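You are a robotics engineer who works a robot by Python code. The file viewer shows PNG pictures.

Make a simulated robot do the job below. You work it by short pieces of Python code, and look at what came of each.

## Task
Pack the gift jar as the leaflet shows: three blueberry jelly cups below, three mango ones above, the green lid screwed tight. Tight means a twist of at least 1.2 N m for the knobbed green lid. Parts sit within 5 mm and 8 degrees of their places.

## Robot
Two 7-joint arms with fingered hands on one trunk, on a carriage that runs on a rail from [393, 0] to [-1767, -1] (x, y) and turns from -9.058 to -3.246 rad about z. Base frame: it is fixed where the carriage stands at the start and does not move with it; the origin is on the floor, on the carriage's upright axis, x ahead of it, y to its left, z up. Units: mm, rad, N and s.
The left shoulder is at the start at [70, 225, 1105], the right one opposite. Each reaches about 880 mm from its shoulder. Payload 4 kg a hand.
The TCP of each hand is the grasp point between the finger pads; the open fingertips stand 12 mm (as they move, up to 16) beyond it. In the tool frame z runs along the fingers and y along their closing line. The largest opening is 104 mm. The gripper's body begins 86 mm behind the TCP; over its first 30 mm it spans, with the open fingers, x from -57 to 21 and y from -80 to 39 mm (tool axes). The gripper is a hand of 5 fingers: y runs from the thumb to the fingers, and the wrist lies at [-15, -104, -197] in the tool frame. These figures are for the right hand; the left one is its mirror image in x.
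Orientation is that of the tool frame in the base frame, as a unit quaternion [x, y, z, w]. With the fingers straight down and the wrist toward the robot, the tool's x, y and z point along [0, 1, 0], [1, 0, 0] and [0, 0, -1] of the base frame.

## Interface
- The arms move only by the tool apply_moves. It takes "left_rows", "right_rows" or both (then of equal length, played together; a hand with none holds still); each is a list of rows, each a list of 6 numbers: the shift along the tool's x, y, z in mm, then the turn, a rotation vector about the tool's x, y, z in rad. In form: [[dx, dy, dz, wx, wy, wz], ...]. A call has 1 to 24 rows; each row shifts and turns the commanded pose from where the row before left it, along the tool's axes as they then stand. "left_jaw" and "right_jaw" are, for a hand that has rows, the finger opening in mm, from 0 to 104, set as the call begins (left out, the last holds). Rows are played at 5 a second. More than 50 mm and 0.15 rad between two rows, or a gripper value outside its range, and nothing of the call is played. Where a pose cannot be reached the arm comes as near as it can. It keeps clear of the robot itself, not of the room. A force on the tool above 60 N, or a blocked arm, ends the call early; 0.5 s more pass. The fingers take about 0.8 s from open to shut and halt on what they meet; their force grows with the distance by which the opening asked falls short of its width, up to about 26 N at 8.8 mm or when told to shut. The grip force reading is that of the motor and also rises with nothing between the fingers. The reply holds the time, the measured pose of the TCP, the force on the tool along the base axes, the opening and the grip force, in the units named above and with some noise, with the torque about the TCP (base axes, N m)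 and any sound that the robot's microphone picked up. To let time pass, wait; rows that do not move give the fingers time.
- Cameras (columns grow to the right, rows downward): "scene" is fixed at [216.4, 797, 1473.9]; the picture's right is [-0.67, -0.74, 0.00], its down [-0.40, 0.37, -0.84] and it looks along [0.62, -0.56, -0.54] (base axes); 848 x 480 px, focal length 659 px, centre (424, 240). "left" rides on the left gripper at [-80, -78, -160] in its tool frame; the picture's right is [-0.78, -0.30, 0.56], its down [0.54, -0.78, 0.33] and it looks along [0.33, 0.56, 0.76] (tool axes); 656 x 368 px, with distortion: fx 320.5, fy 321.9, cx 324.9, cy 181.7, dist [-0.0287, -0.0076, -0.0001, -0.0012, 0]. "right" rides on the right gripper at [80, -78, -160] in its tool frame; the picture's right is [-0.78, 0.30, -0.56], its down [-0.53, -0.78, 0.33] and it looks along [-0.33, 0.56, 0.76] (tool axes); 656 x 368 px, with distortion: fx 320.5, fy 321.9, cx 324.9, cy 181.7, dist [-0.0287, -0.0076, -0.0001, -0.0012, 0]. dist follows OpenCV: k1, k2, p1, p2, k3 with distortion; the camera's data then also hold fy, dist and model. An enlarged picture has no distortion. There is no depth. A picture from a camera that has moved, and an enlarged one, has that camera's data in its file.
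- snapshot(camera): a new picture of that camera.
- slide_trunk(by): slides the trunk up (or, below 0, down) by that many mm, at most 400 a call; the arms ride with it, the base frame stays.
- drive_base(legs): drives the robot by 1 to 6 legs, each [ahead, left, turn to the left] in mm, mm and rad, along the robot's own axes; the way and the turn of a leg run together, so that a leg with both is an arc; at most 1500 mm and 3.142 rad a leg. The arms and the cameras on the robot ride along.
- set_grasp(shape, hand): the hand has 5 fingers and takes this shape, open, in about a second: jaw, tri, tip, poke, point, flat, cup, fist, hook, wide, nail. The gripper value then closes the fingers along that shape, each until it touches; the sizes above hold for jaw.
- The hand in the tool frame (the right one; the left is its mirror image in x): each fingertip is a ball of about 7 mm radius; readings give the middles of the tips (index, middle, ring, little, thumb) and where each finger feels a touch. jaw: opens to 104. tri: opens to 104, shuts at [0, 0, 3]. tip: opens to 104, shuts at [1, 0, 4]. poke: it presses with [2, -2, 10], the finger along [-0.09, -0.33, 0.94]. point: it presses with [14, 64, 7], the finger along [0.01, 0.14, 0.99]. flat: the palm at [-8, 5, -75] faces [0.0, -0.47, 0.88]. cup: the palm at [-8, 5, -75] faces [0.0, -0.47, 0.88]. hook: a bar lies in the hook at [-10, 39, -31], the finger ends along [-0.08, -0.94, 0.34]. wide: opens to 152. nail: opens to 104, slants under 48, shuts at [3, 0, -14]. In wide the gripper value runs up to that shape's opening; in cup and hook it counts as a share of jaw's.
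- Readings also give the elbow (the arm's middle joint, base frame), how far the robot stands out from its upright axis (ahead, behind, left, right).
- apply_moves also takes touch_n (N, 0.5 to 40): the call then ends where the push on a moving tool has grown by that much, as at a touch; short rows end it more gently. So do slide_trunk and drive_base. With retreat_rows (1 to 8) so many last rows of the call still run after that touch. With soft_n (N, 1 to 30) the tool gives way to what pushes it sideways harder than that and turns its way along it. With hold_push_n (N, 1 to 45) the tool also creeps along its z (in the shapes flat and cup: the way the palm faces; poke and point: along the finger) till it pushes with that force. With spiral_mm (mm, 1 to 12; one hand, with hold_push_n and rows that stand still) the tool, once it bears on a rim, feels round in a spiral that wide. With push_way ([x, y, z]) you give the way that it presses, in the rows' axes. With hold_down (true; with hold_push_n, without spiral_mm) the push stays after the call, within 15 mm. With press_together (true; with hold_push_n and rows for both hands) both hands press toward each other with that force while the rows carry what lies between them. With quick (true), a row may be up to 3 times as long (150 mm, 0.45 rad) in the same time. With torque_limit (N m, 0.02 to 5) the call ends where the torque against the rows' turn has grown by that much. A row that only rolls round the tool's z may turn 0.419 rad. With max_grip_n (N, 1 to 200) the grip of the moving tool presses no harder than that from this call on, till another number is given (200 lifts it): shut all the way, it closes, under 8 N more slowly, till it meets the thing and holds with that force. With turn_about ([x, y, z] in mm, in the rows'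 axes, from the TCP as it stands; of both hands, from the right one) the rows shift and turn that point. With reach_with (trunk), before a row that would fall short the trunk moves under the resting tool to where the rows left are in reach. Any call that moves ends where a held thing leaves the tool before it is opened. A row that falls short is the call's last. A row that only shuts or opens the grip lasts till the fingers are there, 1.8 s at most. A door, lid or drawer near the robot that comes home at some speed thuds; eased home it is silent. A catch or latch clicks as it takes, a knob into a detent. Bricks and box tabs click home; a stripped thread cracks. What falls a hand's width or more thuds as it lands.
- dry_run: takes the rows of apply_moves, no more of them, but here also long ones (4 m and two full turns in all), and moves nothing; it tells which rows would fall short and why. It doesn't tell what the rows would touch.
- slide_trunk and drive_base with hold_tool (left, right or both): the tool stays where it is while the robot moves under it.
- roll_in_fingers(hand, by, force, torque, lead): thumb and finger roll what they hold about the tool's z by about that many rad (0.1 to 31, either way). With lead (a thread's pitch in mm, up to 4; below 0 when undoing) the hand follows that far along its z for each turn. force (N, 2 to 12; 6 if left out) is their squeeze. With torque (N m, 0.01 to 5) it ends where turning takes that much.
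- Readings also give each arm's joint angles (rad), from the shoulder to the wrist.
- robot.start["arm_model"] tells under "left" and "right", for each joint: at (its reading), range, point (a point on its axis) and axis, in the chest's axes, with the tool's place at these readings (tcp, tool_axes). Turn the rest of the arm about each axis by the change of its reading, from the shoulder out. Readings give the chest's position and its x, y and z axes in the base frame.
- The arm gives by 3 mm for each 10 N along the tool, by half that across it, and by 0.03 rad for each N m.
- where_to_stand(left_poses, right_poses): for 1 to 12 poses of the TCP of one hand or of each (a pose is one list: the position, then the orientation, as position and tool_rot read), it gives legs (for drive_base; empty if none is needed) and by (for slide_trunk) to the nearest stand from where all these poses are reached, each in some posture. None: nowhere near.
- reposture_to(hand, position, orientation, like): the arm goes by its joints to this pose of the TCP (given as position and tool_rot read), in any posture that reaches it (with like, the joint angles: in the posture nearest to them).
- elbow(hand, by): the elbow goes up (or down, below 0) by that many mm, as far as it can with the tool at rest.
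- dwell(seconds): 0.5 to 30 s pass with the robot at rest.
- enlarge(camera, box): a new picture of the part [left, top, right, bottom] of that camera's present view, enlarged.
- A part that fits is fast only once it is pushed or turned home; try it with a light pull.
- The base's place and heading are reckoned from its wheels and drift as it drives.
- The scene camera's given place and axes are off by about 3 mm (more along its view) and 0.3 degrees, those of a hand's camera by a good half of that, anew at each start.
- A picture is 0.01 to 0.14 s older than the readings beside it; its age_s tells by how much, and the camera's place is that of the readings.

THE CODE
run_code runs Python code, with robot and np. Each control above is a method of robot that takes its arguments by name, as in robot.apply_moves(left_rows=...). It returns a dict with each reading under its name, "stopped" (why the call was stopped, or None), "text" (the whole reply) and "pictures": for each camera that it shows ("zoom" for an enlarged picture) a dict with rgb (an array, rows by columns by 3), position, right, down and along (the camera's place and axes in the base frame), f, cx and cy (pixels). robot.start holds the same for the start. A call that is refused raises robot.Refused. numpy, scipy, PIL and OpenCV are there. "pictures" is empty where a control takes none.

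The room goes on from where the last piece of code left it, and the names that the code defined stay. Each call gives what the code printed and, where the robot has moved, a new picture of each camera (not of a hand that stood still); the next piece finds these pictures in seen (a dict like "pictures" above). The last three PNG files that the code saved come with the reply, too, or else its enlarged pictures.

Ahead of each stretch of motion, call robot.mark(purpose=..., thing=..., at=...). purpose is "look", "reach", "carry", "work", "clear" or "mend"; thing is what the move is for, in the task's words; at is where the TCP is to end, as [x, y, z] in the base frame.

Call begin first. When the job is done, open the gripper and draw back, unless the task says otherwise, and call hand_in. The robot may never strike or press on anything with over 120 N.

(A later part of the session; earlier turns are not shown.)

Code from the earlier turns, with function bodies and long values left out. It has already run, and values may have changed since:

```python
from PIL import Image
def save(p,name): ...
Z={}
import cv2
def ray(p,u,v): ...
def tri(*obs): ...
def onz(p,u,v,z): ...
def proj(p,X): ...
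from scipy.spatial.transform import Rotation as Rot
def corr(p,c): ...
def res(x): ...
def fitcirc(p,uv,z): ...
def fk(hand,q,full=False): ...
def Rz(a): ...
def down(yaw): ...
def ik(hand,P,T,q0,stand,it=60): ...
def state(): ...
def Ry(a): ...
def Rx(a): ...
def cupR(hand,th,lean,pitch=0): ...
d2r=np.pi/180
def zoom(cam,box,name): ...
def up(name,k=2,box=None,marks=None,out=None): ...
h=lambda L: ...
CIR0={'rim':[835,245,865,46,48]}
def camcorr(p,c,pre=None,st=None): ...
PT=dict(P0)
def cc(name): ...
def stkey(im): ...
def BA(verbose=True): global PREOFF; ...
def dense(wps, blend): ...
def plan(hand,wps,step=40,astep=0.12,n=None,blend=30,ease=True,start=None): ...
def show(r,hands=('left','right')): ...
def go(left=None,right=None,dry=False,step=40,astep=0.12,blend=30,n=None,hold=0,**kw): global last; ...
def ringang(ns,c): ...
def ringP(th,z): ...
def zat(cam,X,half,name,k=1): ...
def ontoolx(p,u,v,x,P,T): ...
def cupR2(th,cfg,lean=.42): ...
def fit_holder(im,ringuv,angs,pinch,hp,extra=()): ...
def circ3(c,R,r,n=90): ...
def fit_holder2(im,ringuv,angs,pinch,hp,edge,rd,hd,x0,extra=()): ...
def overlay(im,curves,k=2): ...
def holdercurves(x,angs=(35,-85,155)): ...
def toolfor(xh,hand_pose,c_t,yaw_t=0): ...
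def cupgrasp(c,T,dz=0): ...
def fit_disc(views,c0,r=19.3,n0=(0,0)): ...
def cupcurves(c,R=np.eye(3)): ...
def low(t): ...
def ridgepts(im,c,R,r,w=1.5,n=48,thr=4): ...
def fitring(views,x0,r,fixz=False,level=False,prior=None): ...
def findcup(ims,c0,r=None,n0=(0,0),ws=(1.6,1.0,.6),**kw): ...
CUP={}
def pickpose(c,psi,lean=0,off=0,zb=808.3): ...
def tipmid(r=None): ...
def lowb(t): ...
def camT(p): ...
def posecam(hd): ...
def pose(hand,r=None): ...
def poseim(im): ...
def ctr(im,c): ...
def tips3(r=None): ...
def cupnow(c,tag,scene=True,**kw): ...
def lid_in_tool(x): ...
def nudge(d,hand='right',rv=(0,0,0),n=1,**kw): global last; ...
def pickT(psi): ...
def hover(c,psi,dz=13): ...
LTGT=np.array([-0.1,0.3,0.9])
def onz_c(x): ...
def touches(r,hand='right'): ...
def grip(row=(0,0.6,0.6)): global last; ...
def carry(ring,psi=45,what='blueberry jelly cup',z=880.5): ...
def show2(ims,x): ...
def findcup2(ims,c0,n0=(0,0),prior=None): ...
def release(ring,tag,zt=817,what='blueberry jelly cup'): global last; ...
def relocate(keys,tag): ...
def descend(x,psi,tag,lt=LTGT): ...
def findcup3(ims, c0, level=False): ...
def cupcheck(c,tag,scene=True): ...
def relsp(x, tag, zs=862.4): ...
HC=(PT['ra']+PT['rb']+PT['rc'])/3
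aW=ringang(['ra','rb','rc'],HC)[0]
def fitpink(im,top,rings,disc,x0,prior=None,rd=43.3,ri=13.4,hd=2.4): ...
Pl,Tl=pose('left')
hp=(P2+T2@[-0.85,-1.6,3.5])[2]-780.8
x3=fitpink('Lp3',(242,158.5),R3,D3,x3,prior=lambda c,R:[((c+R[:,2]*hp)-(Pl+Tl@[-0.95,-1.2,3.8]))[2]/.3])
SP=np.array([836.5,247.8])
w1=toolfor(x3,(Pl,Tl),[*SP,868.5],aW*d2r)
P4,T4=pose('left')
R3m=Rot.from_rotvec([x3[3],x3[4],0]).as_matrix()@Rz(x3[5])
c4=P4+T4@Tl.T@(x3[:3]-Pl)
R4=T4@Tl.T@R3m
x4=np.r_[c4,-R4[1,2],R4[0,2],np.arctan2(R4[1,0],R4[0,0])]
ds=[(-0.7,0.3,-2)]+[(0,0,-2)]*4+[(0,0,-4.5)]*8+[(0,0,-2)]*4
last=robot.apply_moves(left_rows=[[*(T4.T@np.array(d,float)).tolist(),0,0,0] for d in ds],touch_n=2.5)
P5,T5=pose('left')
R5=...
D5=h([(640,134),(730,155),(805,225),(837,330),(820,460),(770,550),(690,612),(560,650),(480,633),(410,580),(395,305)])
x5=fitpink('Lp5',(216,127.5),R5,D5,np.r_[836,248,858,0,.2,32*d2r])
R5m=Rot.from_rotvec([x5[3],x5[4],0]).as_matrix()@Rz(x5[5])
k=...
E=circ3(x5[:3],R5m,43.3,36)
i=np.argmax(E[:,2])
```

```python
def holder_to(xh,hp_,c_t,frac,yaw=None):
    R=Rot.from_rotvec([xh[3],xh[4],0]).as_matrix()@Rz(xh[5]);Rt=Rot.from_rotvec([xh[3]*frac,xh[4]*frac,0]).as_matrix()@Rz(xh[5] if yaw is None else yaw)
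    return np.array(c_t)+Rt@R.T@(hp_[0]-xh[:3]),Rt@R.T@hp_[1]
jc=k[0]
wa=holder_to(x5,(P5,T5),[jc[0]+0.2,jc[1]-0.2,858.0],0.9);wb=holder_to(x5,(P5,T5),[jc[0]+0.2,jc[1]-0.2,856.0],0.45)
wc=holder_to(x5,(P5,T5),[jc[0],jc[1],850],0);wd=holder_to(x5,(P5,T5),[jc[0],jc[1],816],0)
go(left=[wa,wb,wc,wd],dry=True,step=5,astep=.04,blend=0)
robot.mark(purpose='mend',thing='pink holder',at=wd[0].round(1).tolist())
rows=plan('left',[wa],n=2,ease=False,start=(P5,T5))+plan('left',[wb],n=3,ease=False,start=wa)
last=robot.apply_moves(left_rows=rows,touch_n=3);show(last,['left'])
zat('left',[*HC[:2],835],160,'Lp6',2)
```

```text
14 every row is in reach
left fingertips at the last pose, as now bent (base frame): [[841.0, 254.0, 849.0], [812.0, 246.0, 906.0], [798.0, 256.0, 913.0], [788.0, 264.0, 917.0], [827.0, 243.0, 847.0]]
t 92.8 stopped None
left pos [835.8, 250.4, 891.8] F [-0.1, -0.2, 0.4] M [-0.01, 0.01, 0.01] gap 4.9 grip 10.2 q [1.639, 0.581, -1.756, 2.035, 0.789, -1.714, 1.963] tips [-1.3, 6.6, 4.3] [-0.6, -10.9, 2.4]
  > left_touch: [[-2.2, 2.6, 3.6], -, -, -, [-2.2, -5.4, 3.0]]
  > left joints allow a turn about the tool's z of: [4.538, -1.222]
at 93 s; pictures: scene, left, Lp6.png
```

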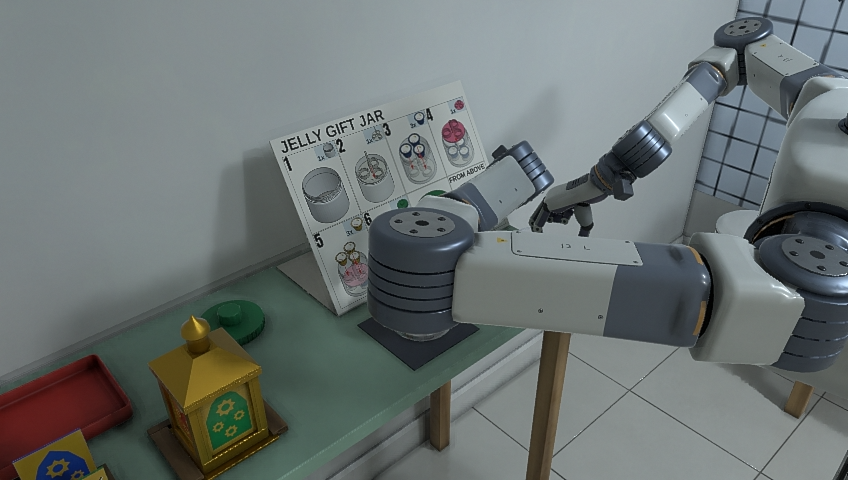

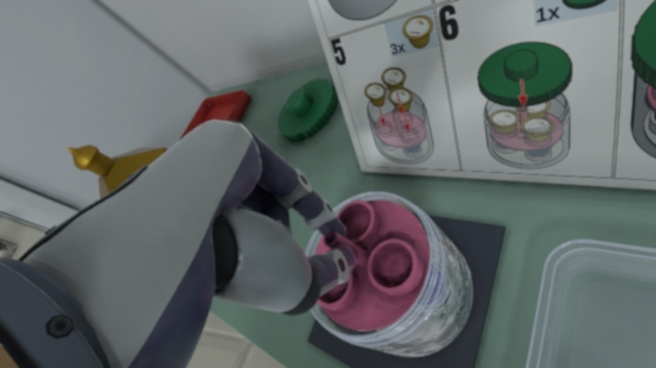

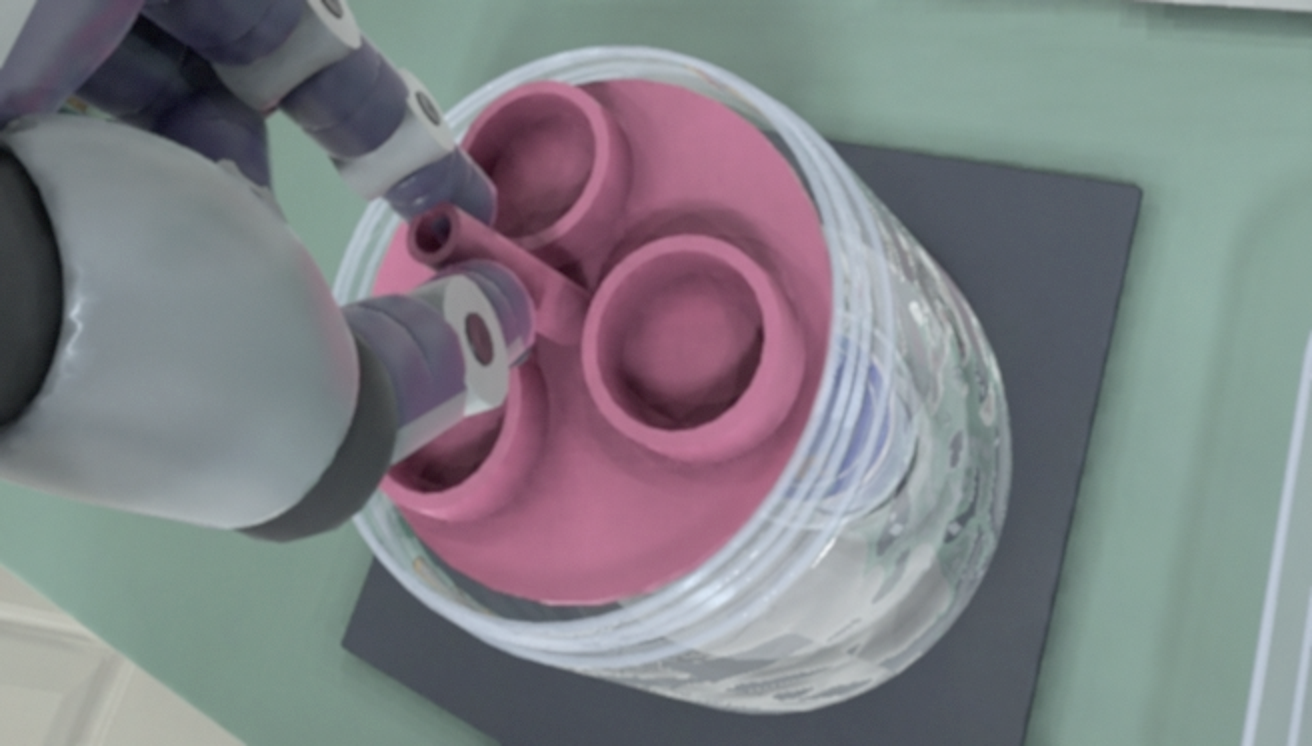

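```python
R6=[(0,h([(540,95),(595,155),(570,210),(530,237),(475,135)])),(-120,h([(685,250),(596,350),(665,430),(763,325),(622,280),(742,275),(617,407),(737,398)])),(120,h([(505,405),(480,465),(430,493),(392,473)]))]
D6=h([(620,79),(710,100),(780,150),(820,220),(690,572),(580,604),(490,586),(420,545),(375,290),(395,240)])
x6=fitpink('Lp6',(216,117),R6,D6,np.r_[834,249,857,0,0,32*d2r]);P6,T6=pose('left')
R6m=Rot.from_rotvec([x6[3],x6[4],0]).as_matrix()@Rz(x6[5]);print('axis',R6m[:,2],'pinch',P6+T6@[-2.2,-1.4,3.3],'model',x6[:3]+R6m[:,2]*hp)
k=fitcirc(cc('Lp6'),h([(610,50),(510,74),(700,68),(780,135),(837,300),(820,410),(765,505),(680,585),(560,628),(480,618),(400,570),(340,275)]),864.4);print('rim in this picture',k)
print('mat here',onz(cc('Lp6'),571,94,783).round(1),PT['mfr'].round(1),onz(cc('Lp6'),171,323,783).round(1),PT['mnl'].round(1))
overlay('Lp6',holdercurves(x6,(0,-120,120))+[circ3(np.r_[k[0],864.4],np.eye(3),k[1],120)])
```

```text
Lp6 [836.81 249.86 854.75] [ 0.8 -0.8 30.1] rms 0.91
axis [-0.0139 -0.0131  0.9998] pinch [837.1521 249.215  890.0245] model [836.3312 249.415  888.9764]
rim in this picture (array([835.9, 249.6]), np.float64(46.7), np.float64(0.7))
mat here [901.7 190.7 783. ] [902.3 191.1 782.9] [762.1 329.7 783. ] [763.1 330.  783. ]
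at 93 s; pictures: ov.png
```

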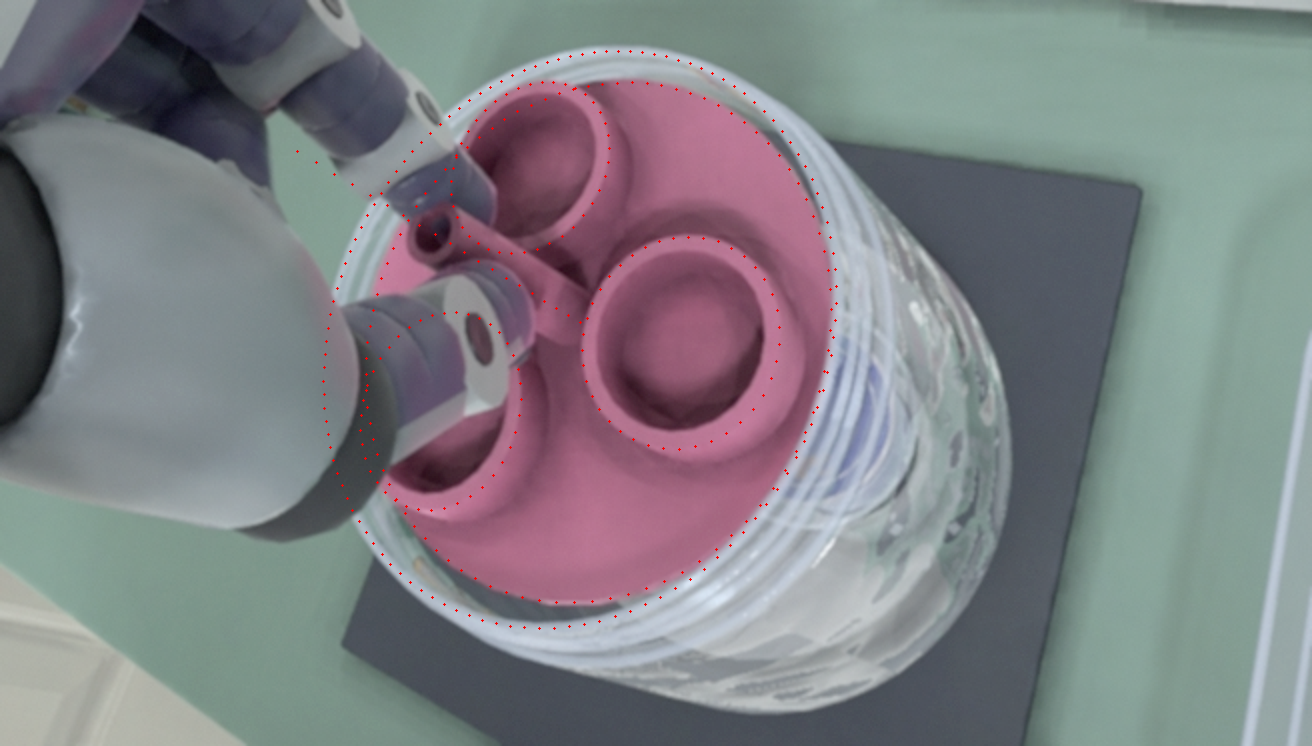

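```python
wd=holder_to(x6,(P6,T6),[836.3,249.5,815.5],0.3,yaw=32*d2r)
robot.mark(purpose='carry',thing='pink holder',at=wd[0].round(1).tolist())
last=robot.apply_moves(left_rows=plan('left',[wd],n=11),touch_n=3);show(last,['left'])
P7,T7=pose('left');print('base z',x6[2]+P7[2]-P6[2])
zat('left',[*HC[:2],825],160,'Lp7',2)
```

```text
t 95.7 stopped stopped in row 11 (left hand): the force on the tool changed by as much as was asked; the commanded pose now lies on the row's line, as far along as the tool got
left pos [836.2, 252.3, 854.9] F [0.3, 0.6, 1.4] M [0.0, 0.02, 0.0] gap 4.9 grip 10.4 q [1.58, 0.562, -1.798, 2.005, 0.735, -1.696, 2.019] tips [-1.3, 6.6, 4.3] [-0.6, -10.9, 2.4]
  > left_touch: [[-1.9, 2.9, 4.3], -, -, -, [-1.5, -5.2, 2.8]]
  > left joints allow a turn about the tool's z of: [1.571, -1.222]
  > stopped in row 11 (left hand): the force on the tool changed by as much as was asked; the commanded pose now lies on the row's line, as far along as the tool got
base z 816.1601731000095
at 96 s; pictures: scene, left, Lp7.png
```

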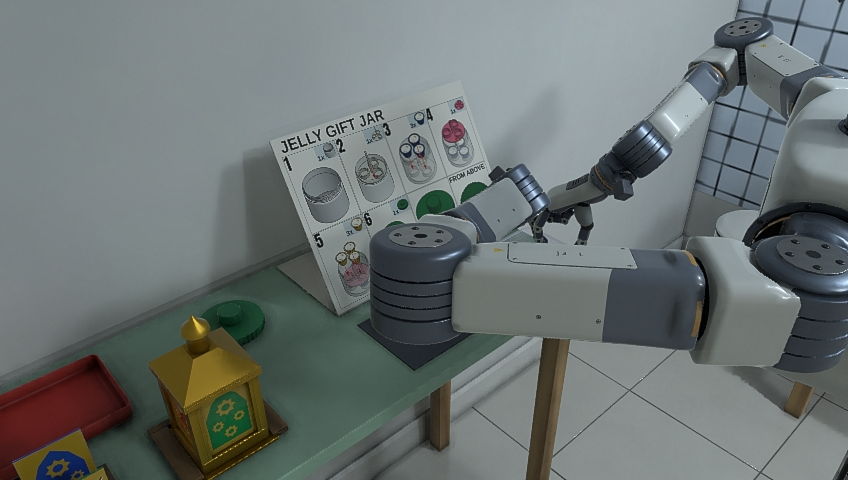

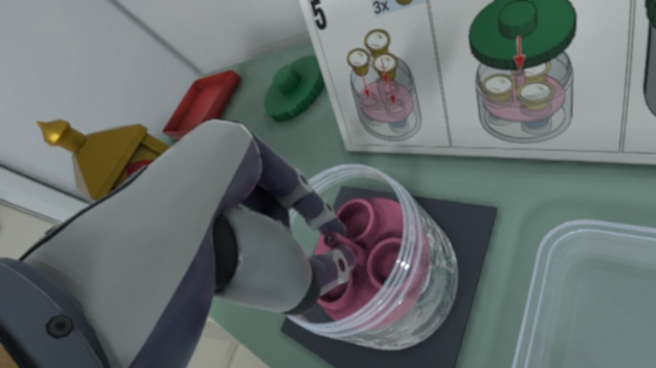

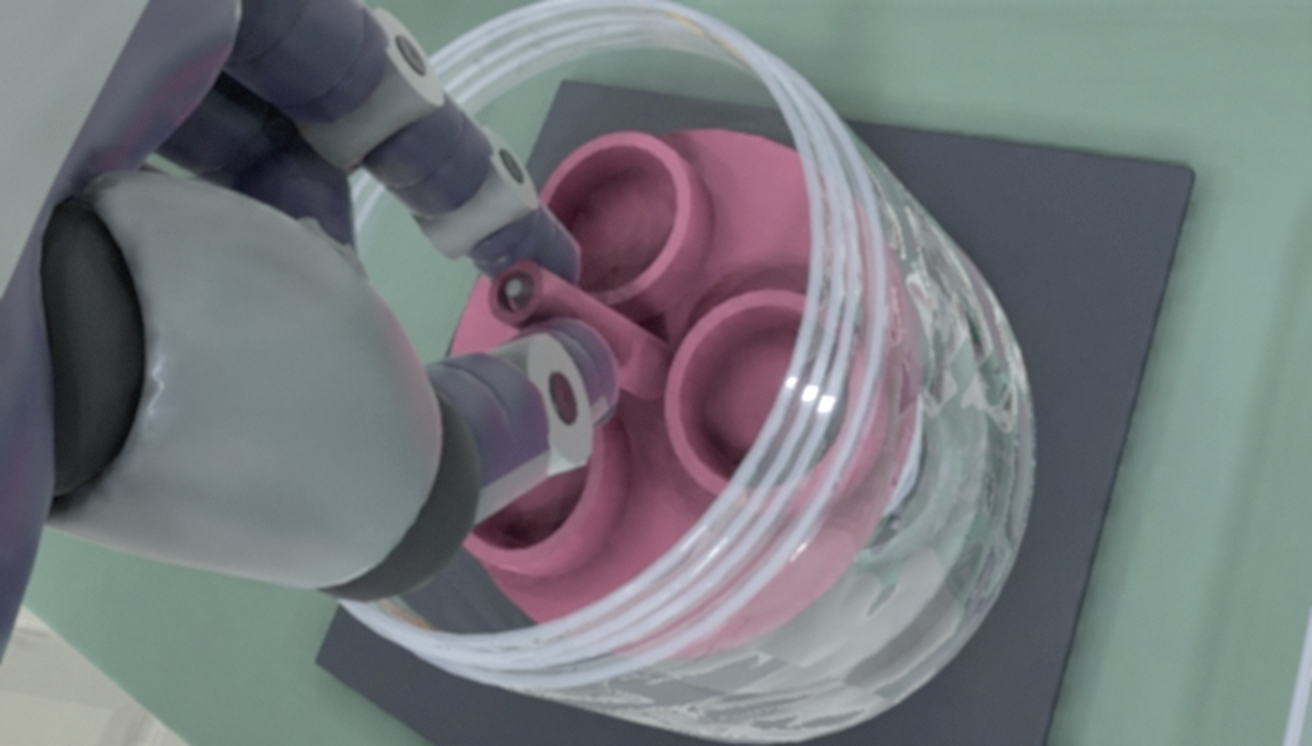

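```python
robot.mark(purpose='clear',thing='pink holder',at=[900,450,862])
last=robot.apply_moves(left_rows=[[0]*6],left_jaw=24);show(last,['left'])
Pl,Tl=pose('left')
r=go(left=[(Pl+[0,0,50],Tl),([870,345,912],down(0.15)),([900,450,862],down(-0.6))],blend=20)
x,R=cupcheck(CUP['m3'],'23')
zat('scene',[*HC[:2],830],60,'Sj9');zat('left',[*HC[:2],815],130,'Lj9',2)
```

```text
t 97.0 stopped None
left pos [835.8, 252.5, 854.2] F [0.3, -0.7, 1.1] M [0.0, 0.02, -0.03] gap 25.1 grip 0.1 q [1.576, 0.56, -1.798, 2.005, 0.737, -1.703, 2.026] tips [0.9, 18.9, 4.4] [0.1, -19.8, 2.5]
  > left_mean force: [0.08, -0.12, 0.7]
  > right_mean force: [-0.09, -0.06, 0.08]
  > left joints allow a turn about the tool's z of: [1.571, -1.222]
t 100.2 stopped None
left pos [902.0, 448.1, 861.7] F [1.2, -0.2, -1.1] M [0.01, 0.02, 0.01] gap 25.0 grip 0.1 q [1.484, 0.916, -1.559, 1.248, 1.906, -0.948, -0.625] tips [0.9, 18.9, 4.4] [0.1, -19.8, 2.5]
  > left joints allow a turn about the tool's z of: [0.873, -3.142]
left miss [ 1.9 -3.3  0.2] [-0.006  0.    -0.003]
cup [795.3 -42.9 811.2] tilt [-0.5  0.1] 0.21 [48, 48, 39, 31] tips z [822.6 821.9 821.8] lid in tool [-0.5  1.1 14.6]
at 100 s; pictures: scene, left, Sc23.png, Sj9.png, Lj9.png
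```

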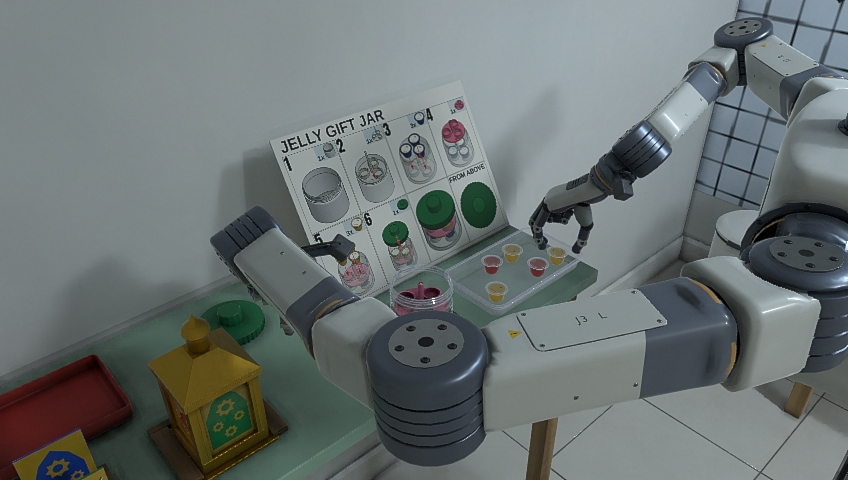

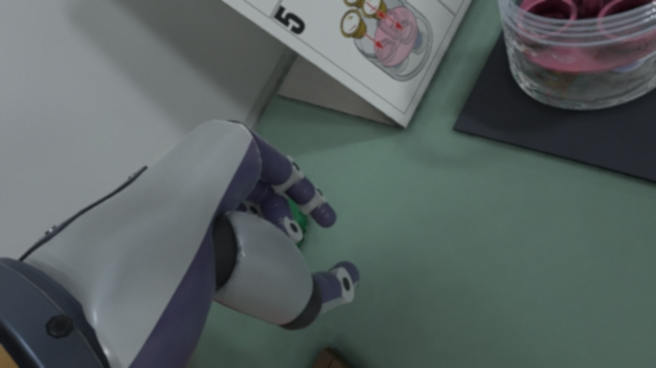

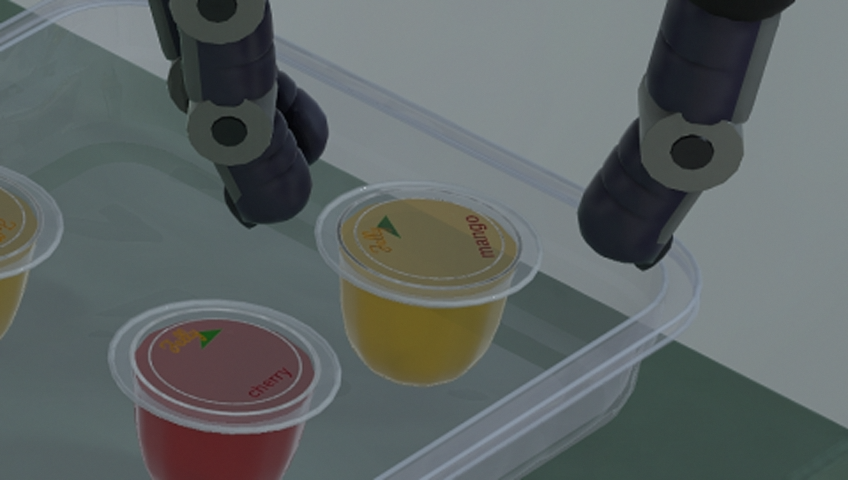

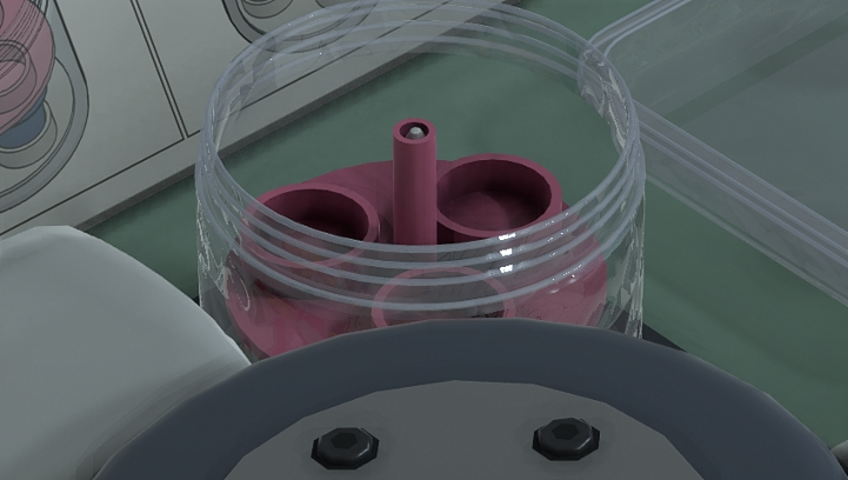

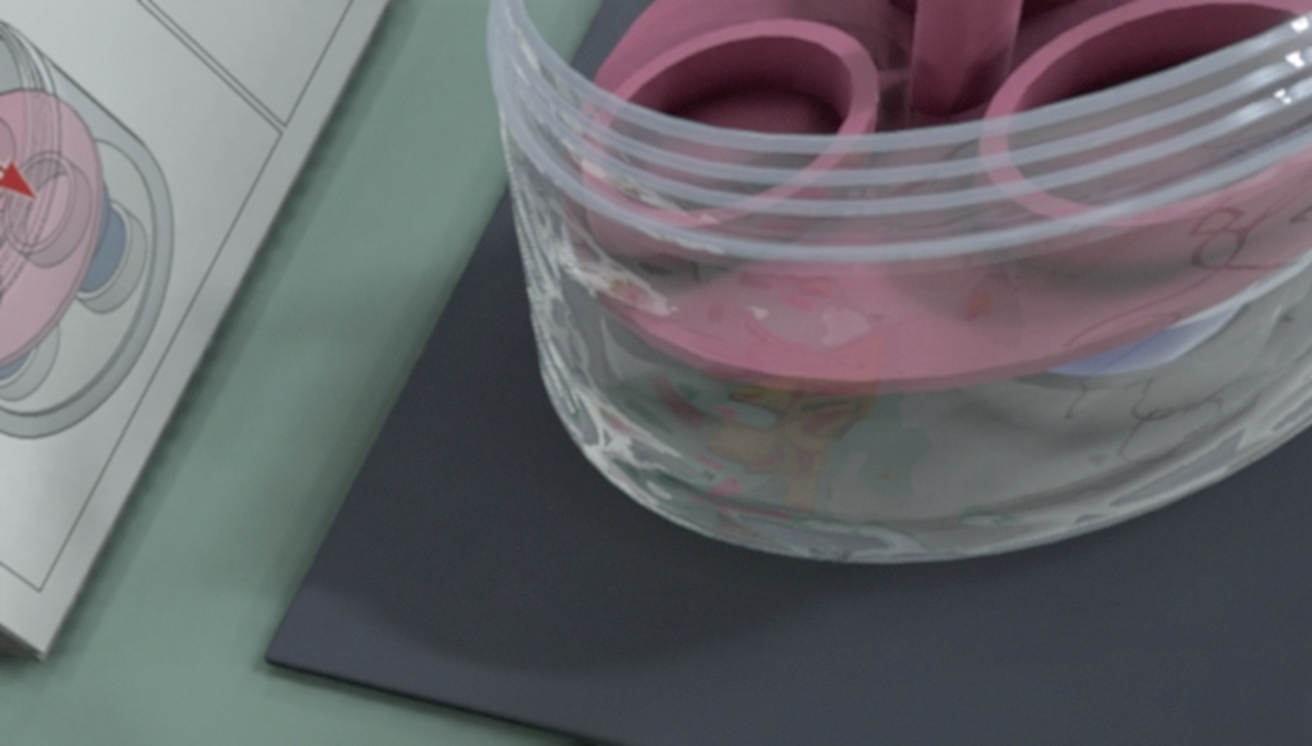

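```python
tp=onz(cc('Sj9'),415,130,861.8);print('tube top',tp)
ra,e=tri((cc('Sj9'),314,225),(cc('Lj9'),366.5,61));print('ring a',ra,e)
PR={k:onz(cc('Sj9'),*uv,830.6) for k,uv in dict(a=(314,225),b=(444,315),c=(500,198)).items()};c_=sum(PR.values())/3
print(c_,{k:(v.round(1),round(np.arctan2(*(v-c_)[[1,0]])/d2r,1)) for k,v in PR.items()})
zoom('left',[560,20,656,110],'Lj10')
def at(a,z): return np.array([c_[0]+24.6*np.cos(a*d2r),c_[1]+24.6*np.sin(a*d2r),z])
im='Lj10';a=np.array(Image.fromarray(Z[im]['rgb']).resize((1312,746),Image.BICUBIC)).astype(float);a=np.ascontiguousarray(np.clip((a/255)**.7*330,0,255).astype(np.uint8))
for ang,col in((152.3,(255,0,0)),(160.3,(0,255,0)),(144.3,(255,255,0))):
    for u,v in proj(cc(im),np.vstack([circ3(at(ang,799.6),np.eye(3),13.4,60),circ3(at(ang,789.6),np.eye(3),15.7,60)])): cv2.circle(a,(int(u*2),int(v*2)),2,col,-1)
Image.fromarray(a).save('ov.png');up('Lj10')
```

```text
tube top [837.5704 250.1742 861.8   ]
ring a [857.9 262.8 830.3] [0.0, 0.0]
[836.1666 250.3672 830.6   ] {'a': (array([857.6, 263. , 830.6]), np.float64(30.5)), 'b': (array([814.1, 262.9, 830.6]), np.float64(150.5)), 'c': (array([836.8, 225.2, 830.6]), np.float64(-88.6))}
at 100 s; pictures: ov.png, Lj10.png
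```

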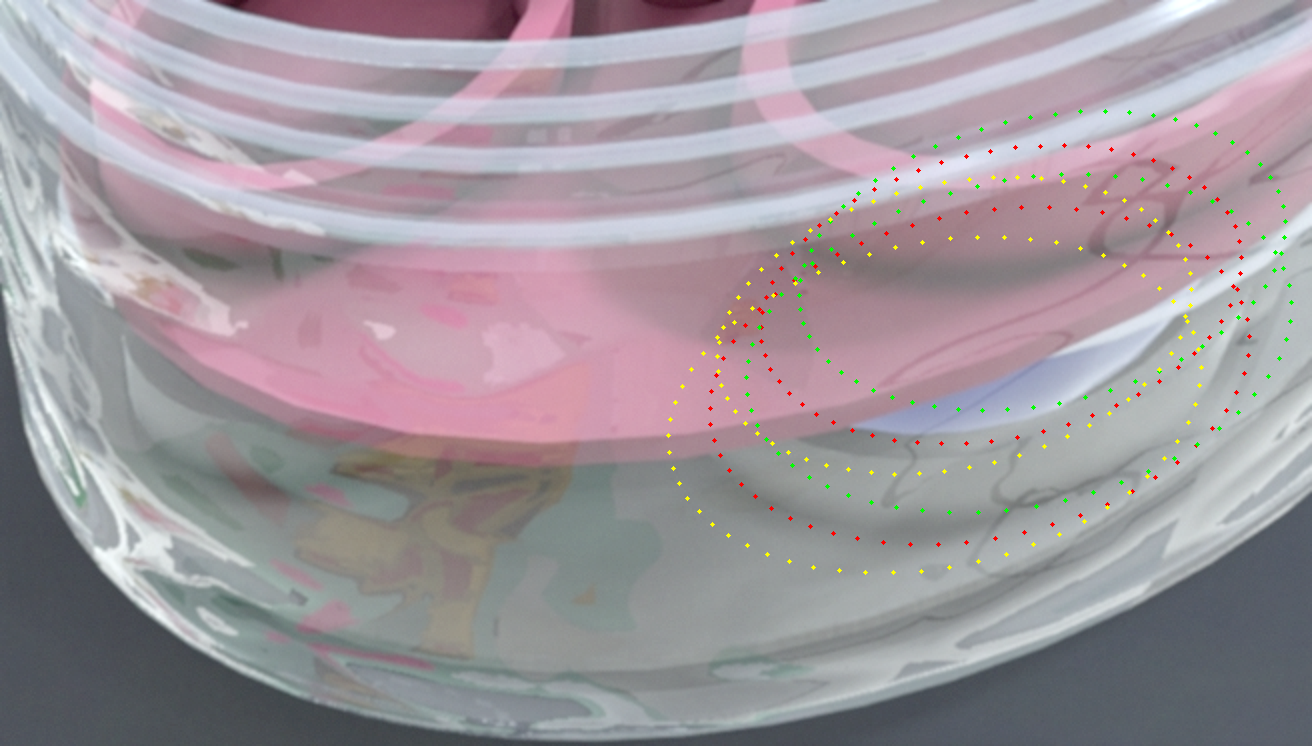

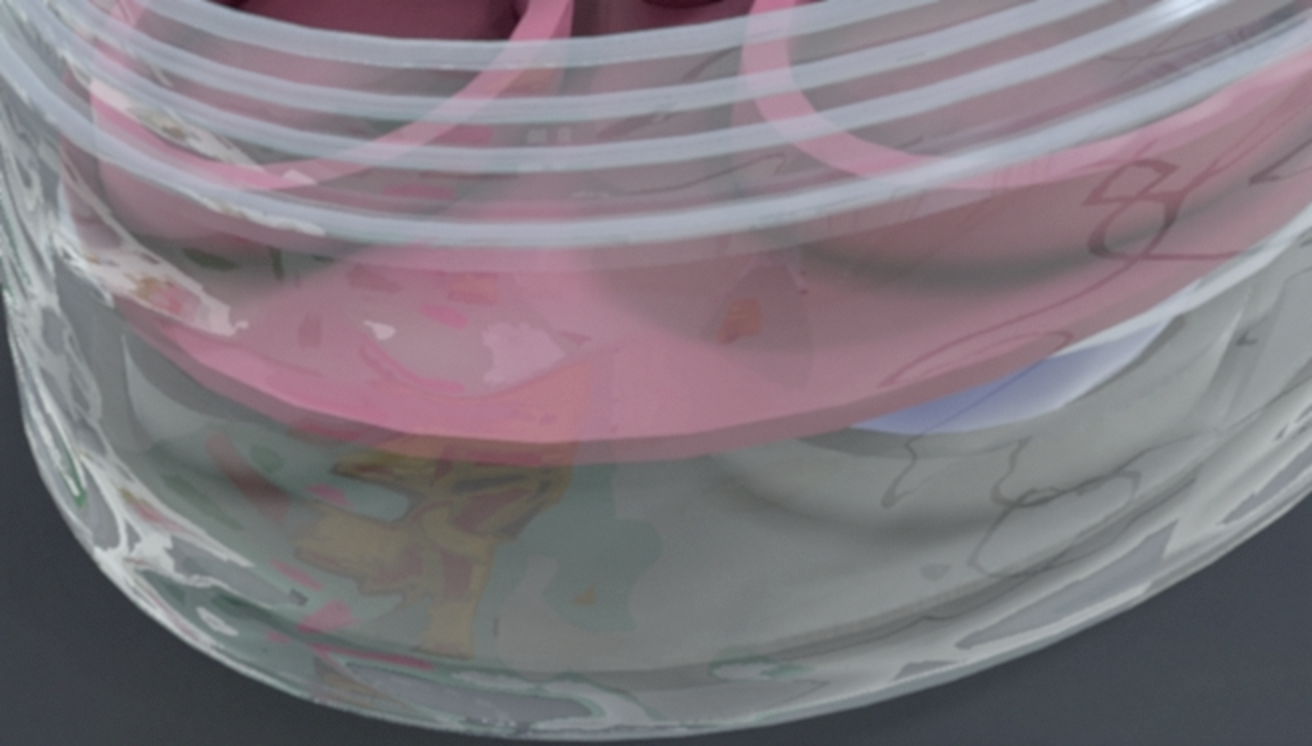

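```python
RP={k:(c_[:2]+[0.4,0]+24.6*np.array([np.cos(a*d2r),np.sin(a*d2r)])) for k,a in dict(a=31,b=151,c=-89).items()};JC=np.array([836.5,250.0])
def descend(x,psi,tag,lt=LTGT):
    T=pickT(psi);c=np.array([*onz_c(x),811.7]) ;tg=c-T@np.array(lt)
    robot.mark(purpose='reach',thing='mango jelly cup',at=tg.round(1).tolist())
    go(right=[(tg+[0,0,6],T),(tg,T)],n=4,blend=3);return cupcheck(c,tag)
def gripfrom(x):
    P,T=pose('right');l=T.T@(np.array([*onz_c(x),811.7])-P);e=np.clip(l-[-0.1,0.0,0.2],-2.5,2.5);print('lid in tool',l.round(1));return grip(tuple(float(v) for v in e))
x,R=descend(x,40,'24')
```

```text
t 101.4 stopped None
right pos [794.3, -41.8, 813.5] F [0.3, 0.3, 1.1] M [0.02, -0.03, 0.02] gap 43.4 grip 0.0 q [1.672, 0.986, -2.04, 2.32, -2.454, 0.909, -1.934] tips [7.7, 28.9, 3.8] [-0.7, -29.9, 3.3]
  > right joints allow a turn about the tool's z of: [5.585, -0.524]
right miss [1.3 0.3 1.2] [-0.    -0.001 -0.005]
cup [795.8 -43.6 811.1] tilt [-0.6 -1.9] 0.27 [48, 48, 34, 21] tips z [810.6 810.  809.8] lid in tool [-1.2 -0.8  2.7]
at 101 s; pictures: scene, right, Rc24.png, Sc24.png
```

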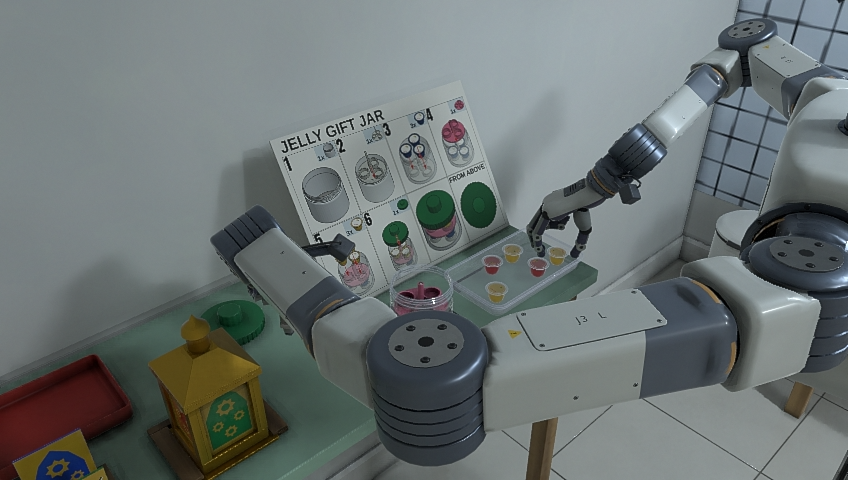

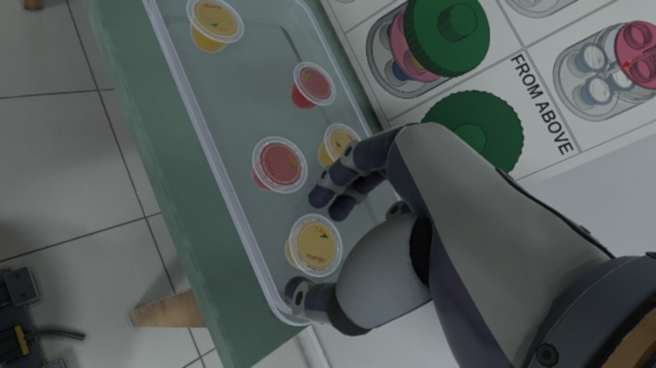

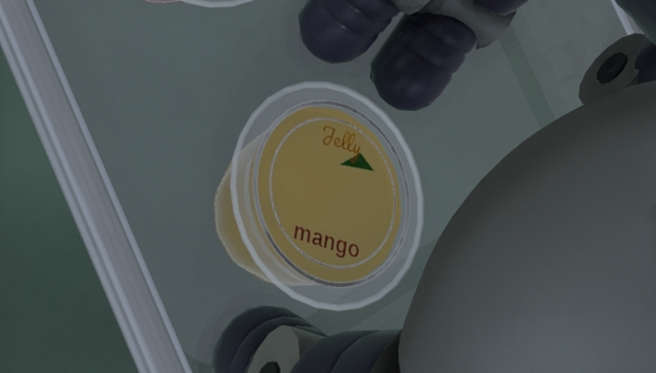

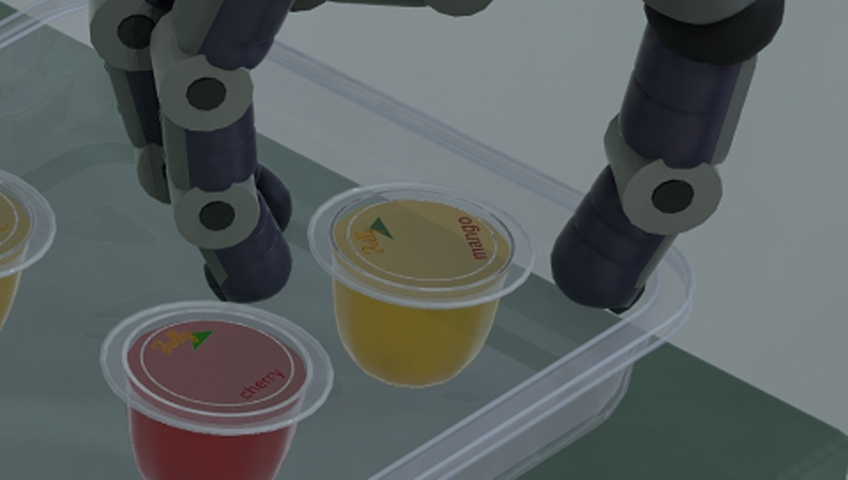

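```python
import inspect
robot.mark(purpose='reach',thing='mango jelly cup',at=[795,-43,813])
nt=gripfrom(x);print(nt)
x,R=cupcheck([795.5,-43.3,811.6],'25'); P,T=pose('right'); LH=T.T@(x[:3]-P); print(LH)
```

```text
lid in tool [-0.3 -1.   2. ]
t 102.5 stopped None
right pos [792.4, -43.1, 809.8] F [-0.5, -0.7, -0.5] M [-0.02, -0.02, 0.0] gap 33.1 grip 3.5 q [1.665, 0.988, -2.042, 2.321, -2.463, 0.908, -1.929] tips [8.8, 22.9, 3.6] [0.1, -23.7, 2.9]
  > left_mean force: [-0.14, 0.18, -0.11]
  > right_mean force: [0.29, -0.06, 0.07]
  > right_touch: [[6.0, 17.1, 2.6], [-6.6, 17.5, 3.0], -, -, [-0.8, -18.3, 0.8]]
  > right joints allow a turn about the tool's z of: [5.585, -0.524]
3
cup [792.8 -42.1 812.6] tilt [-3.7  0.7] 0.24 [48, 45, 37, 28] tips z [806.9 806.5 806.7] lid in tool [ 0.2 -1.  -2.6]
[ 0.2098 -1.0341 -2.6035]
at 103 s; pictures: scene, right, Rc25.png, Sc25.png
```

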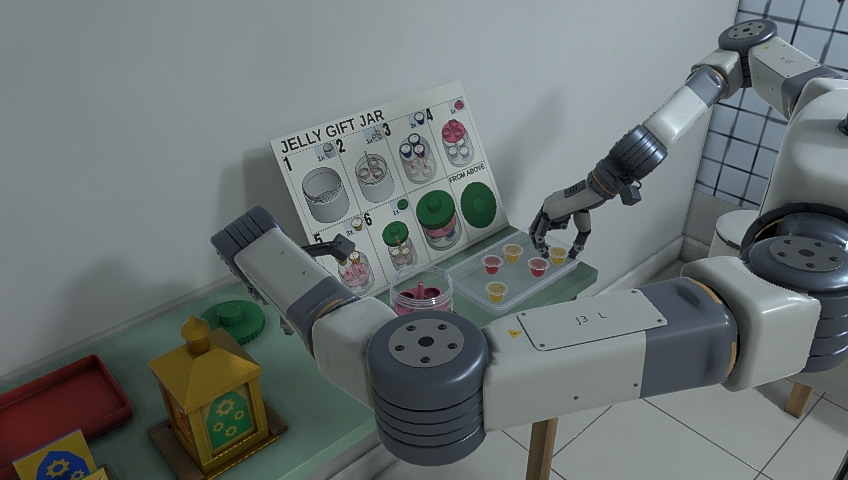

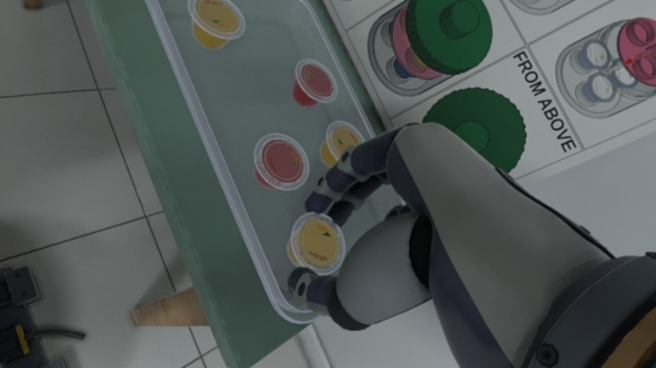

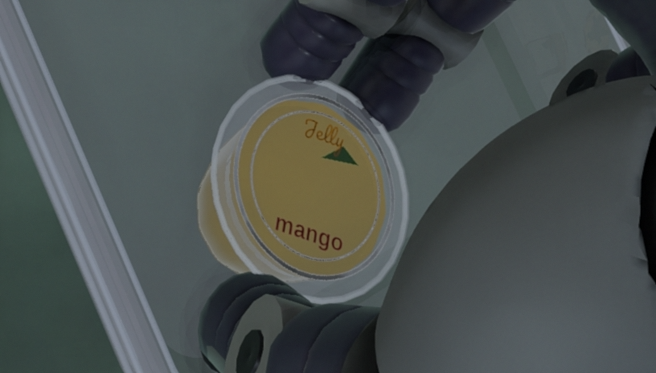

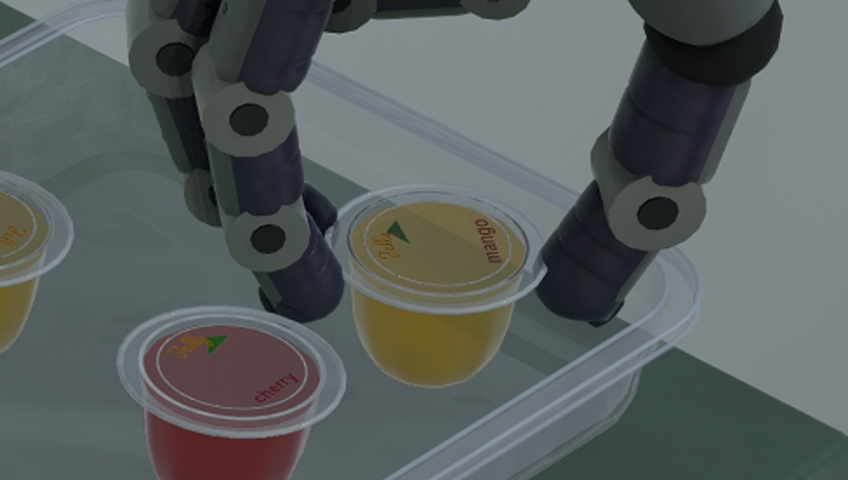

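```python
carry(RP['a'],psi=40,what='mango jelly cup',z=882)
P,T=pose('right');x,R=cupcheck(P+T@LH,'26')
zat('right',[*JC,845],130,'Rj26',2)
```

```text
t 106.2 stopped None
right pos [857.8, 260.6, 878.9] F [-0.4, -0.6, 0.4] M [0.02, 0.0, -0.01] gap 30.5 grip 0.6 q [1.724, 0.07, -1.838, 1.492, -2.019, 0.977, -1.974] tips [8.1, 21.7, 4.2] [0.0, -23.9, 3.3]
  > right_touch: [-, [-7.8, 16.2, 3.5], -, -, [0.5, -17.2, -0.8]]
  > right joints allow a turn about the tool's z of: [1.396, -0.524]
right miss [ 0.3 -3.1 -0.3] [ 0.001 -0.002  0.002]
cup [858.9 258.7 880.4] tilt [-2.5 -1.9] 0.38 [46, 21, 31, 22] tips z [875.4 875.5 875.3] lid in tool [-1.4 -1.1 -1.3]
at 106 s; pictures: scene, right, Rc26.png, Sc26.png, Rj26.png
```

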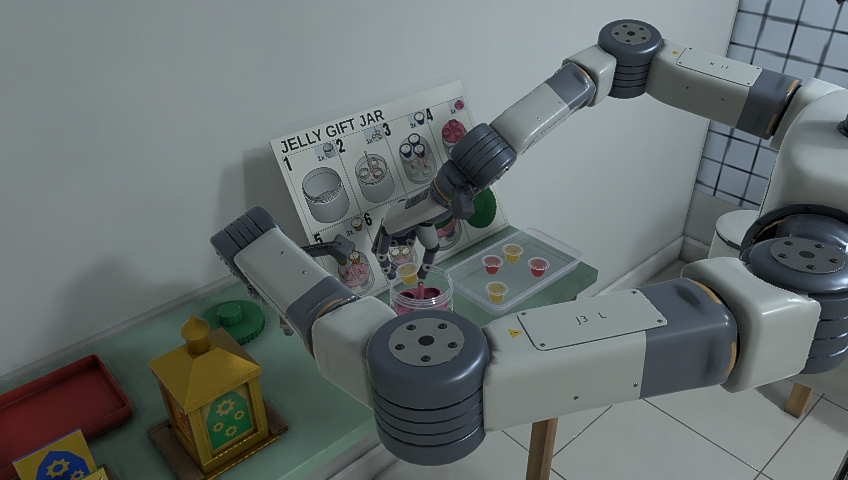

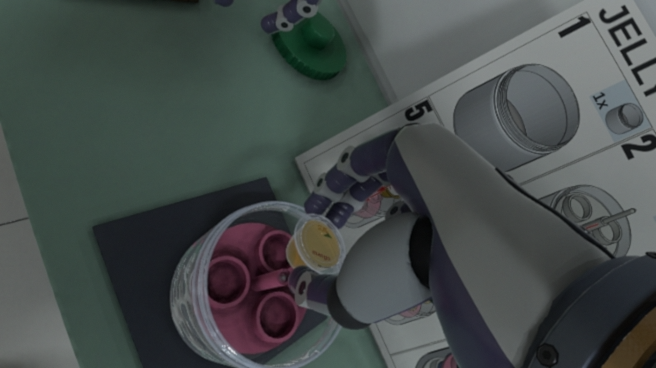

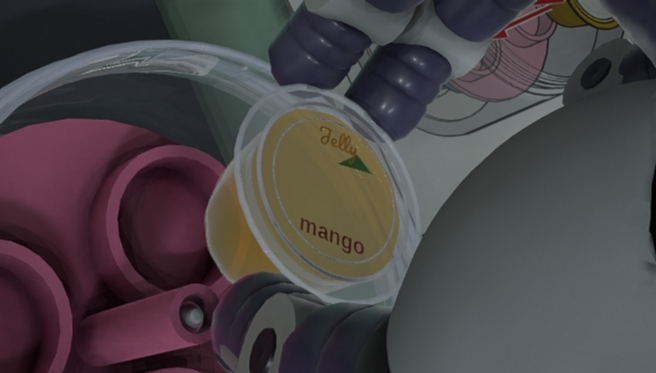

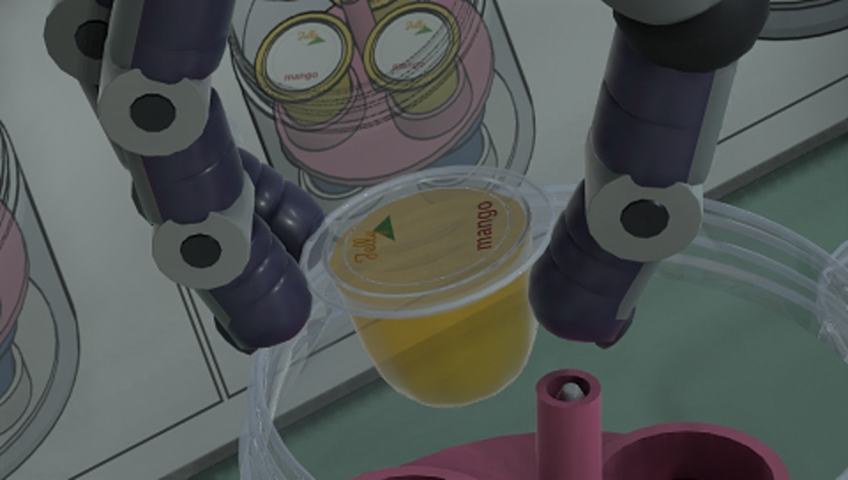

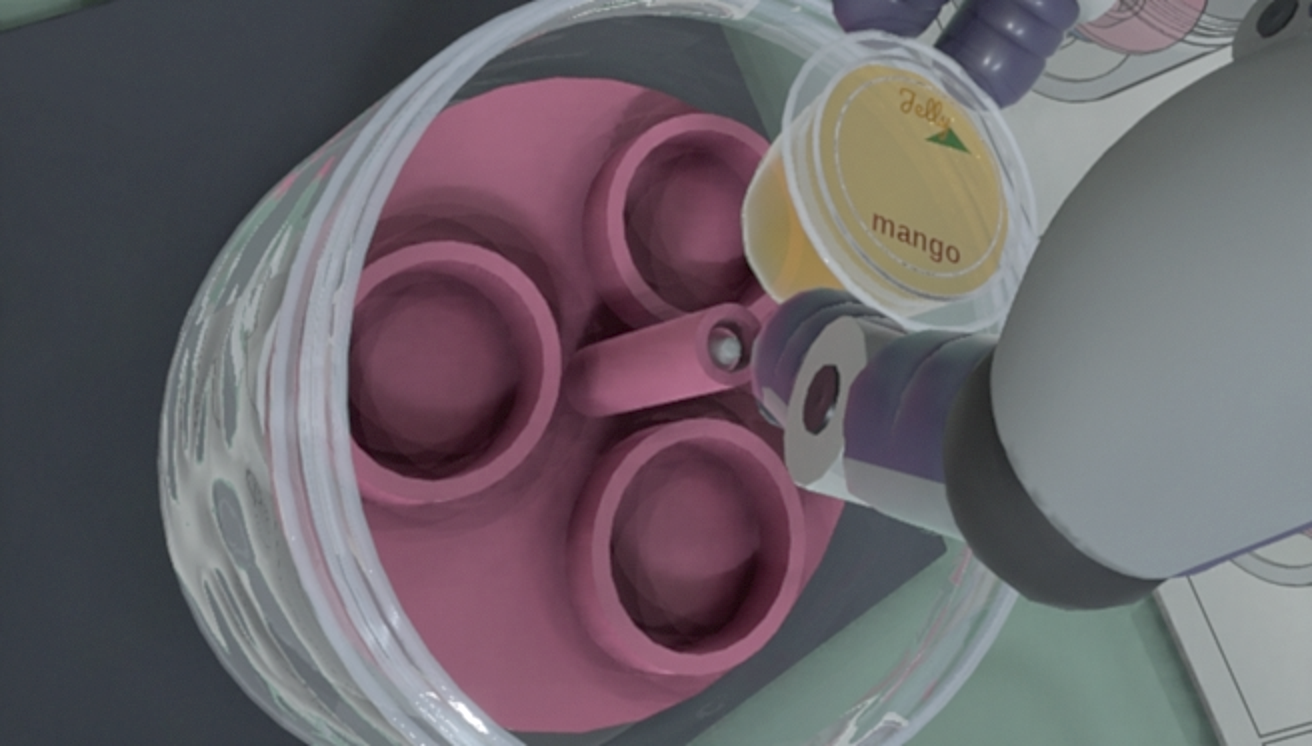

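```python
vs=[('Rc26',np.array([(270,86),(238,118),(233,160),(247,225),(285,278),(370,304),(418,235),(398,150),(350,103)],float)),
    ('Sc26',np.array([(306,255),(345,205),(400,178),(470,167),(530,178),(552,205),(525,265),(460,298),(385,315),(330,305)],float))]
xx,RR_,e=fit_disc(vs,[858,259,879],19.2,(0.1,0.1));print(xx[:3].round(1),(xx[3:]/d2r).round(1),e,'axis',RR_[:,2].round(3),'bottom',(xx[:3]-25*RR_[:,2]).round(1))
x2,R2,e,n_=findcup2(['Rc26','Sc26'],xx[:3]+1.3*RR_[:,2]) ;print(x2[:3].round(1),(x2[3:]/d2r).round(1),e,n_)
p=cc('Rj26');hh=lambda L:np.array(L,float)/2
print('a',fitcirc(p,hh([(700,114),(650,127),(617,170),(605,220),(615,280),(645,322),(760,137)]),830.5))
print('b',fitcirc(p,hh([(440,241),(500,256),(545,300),(561,365),(545,440),(500,485),(430,503),(380,493),(380,256)]),830.5))
print('c',fitcirc(p,hh([(700,419),(640,440),(600,490),(591,545),(610,620),(660,665),(715,674),(775,635),(804,550),(790,480)]),830.5))
print('tube',onz(p,727/2,345/2,861.8))
print('tube scene',onz(cc('Sc26'),569,385,861.8))
print(tri((p,727/2,345/2),(cc('Sc26'),569,385)))
show2(['Rc26','Sc26'],np.r_[xx[:3]+1.3*RR_[:,2],xx[3:]])
```

```text
[857.2 259.8 882.8] [-6.9 10.4] 0.6666827211952248 axis [0.18  0.12  0.976] bottom [852.7 256.8 858.3]
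[858.7 259.5 883.9] [-5.9  1.7] 0.35 [46, 28, 40, 23]
a (array([858.3, 262.4]), np.float64(16.6), np.float64(0.38))
b (array([815.7, 261.1]), np.float64(16.1), np.float64(0.4))
c (array([838.8, 225.4]), np.float64(15.8), np.float64(0.46))
tube [837.0303 250.1388 861.8   ]
tube scene [838.0918 249.8089 861.8   ]
(array([837. , 250.4, 862.5]), [0.3, 0.3])
at 106 s; pictures: ov.png
```

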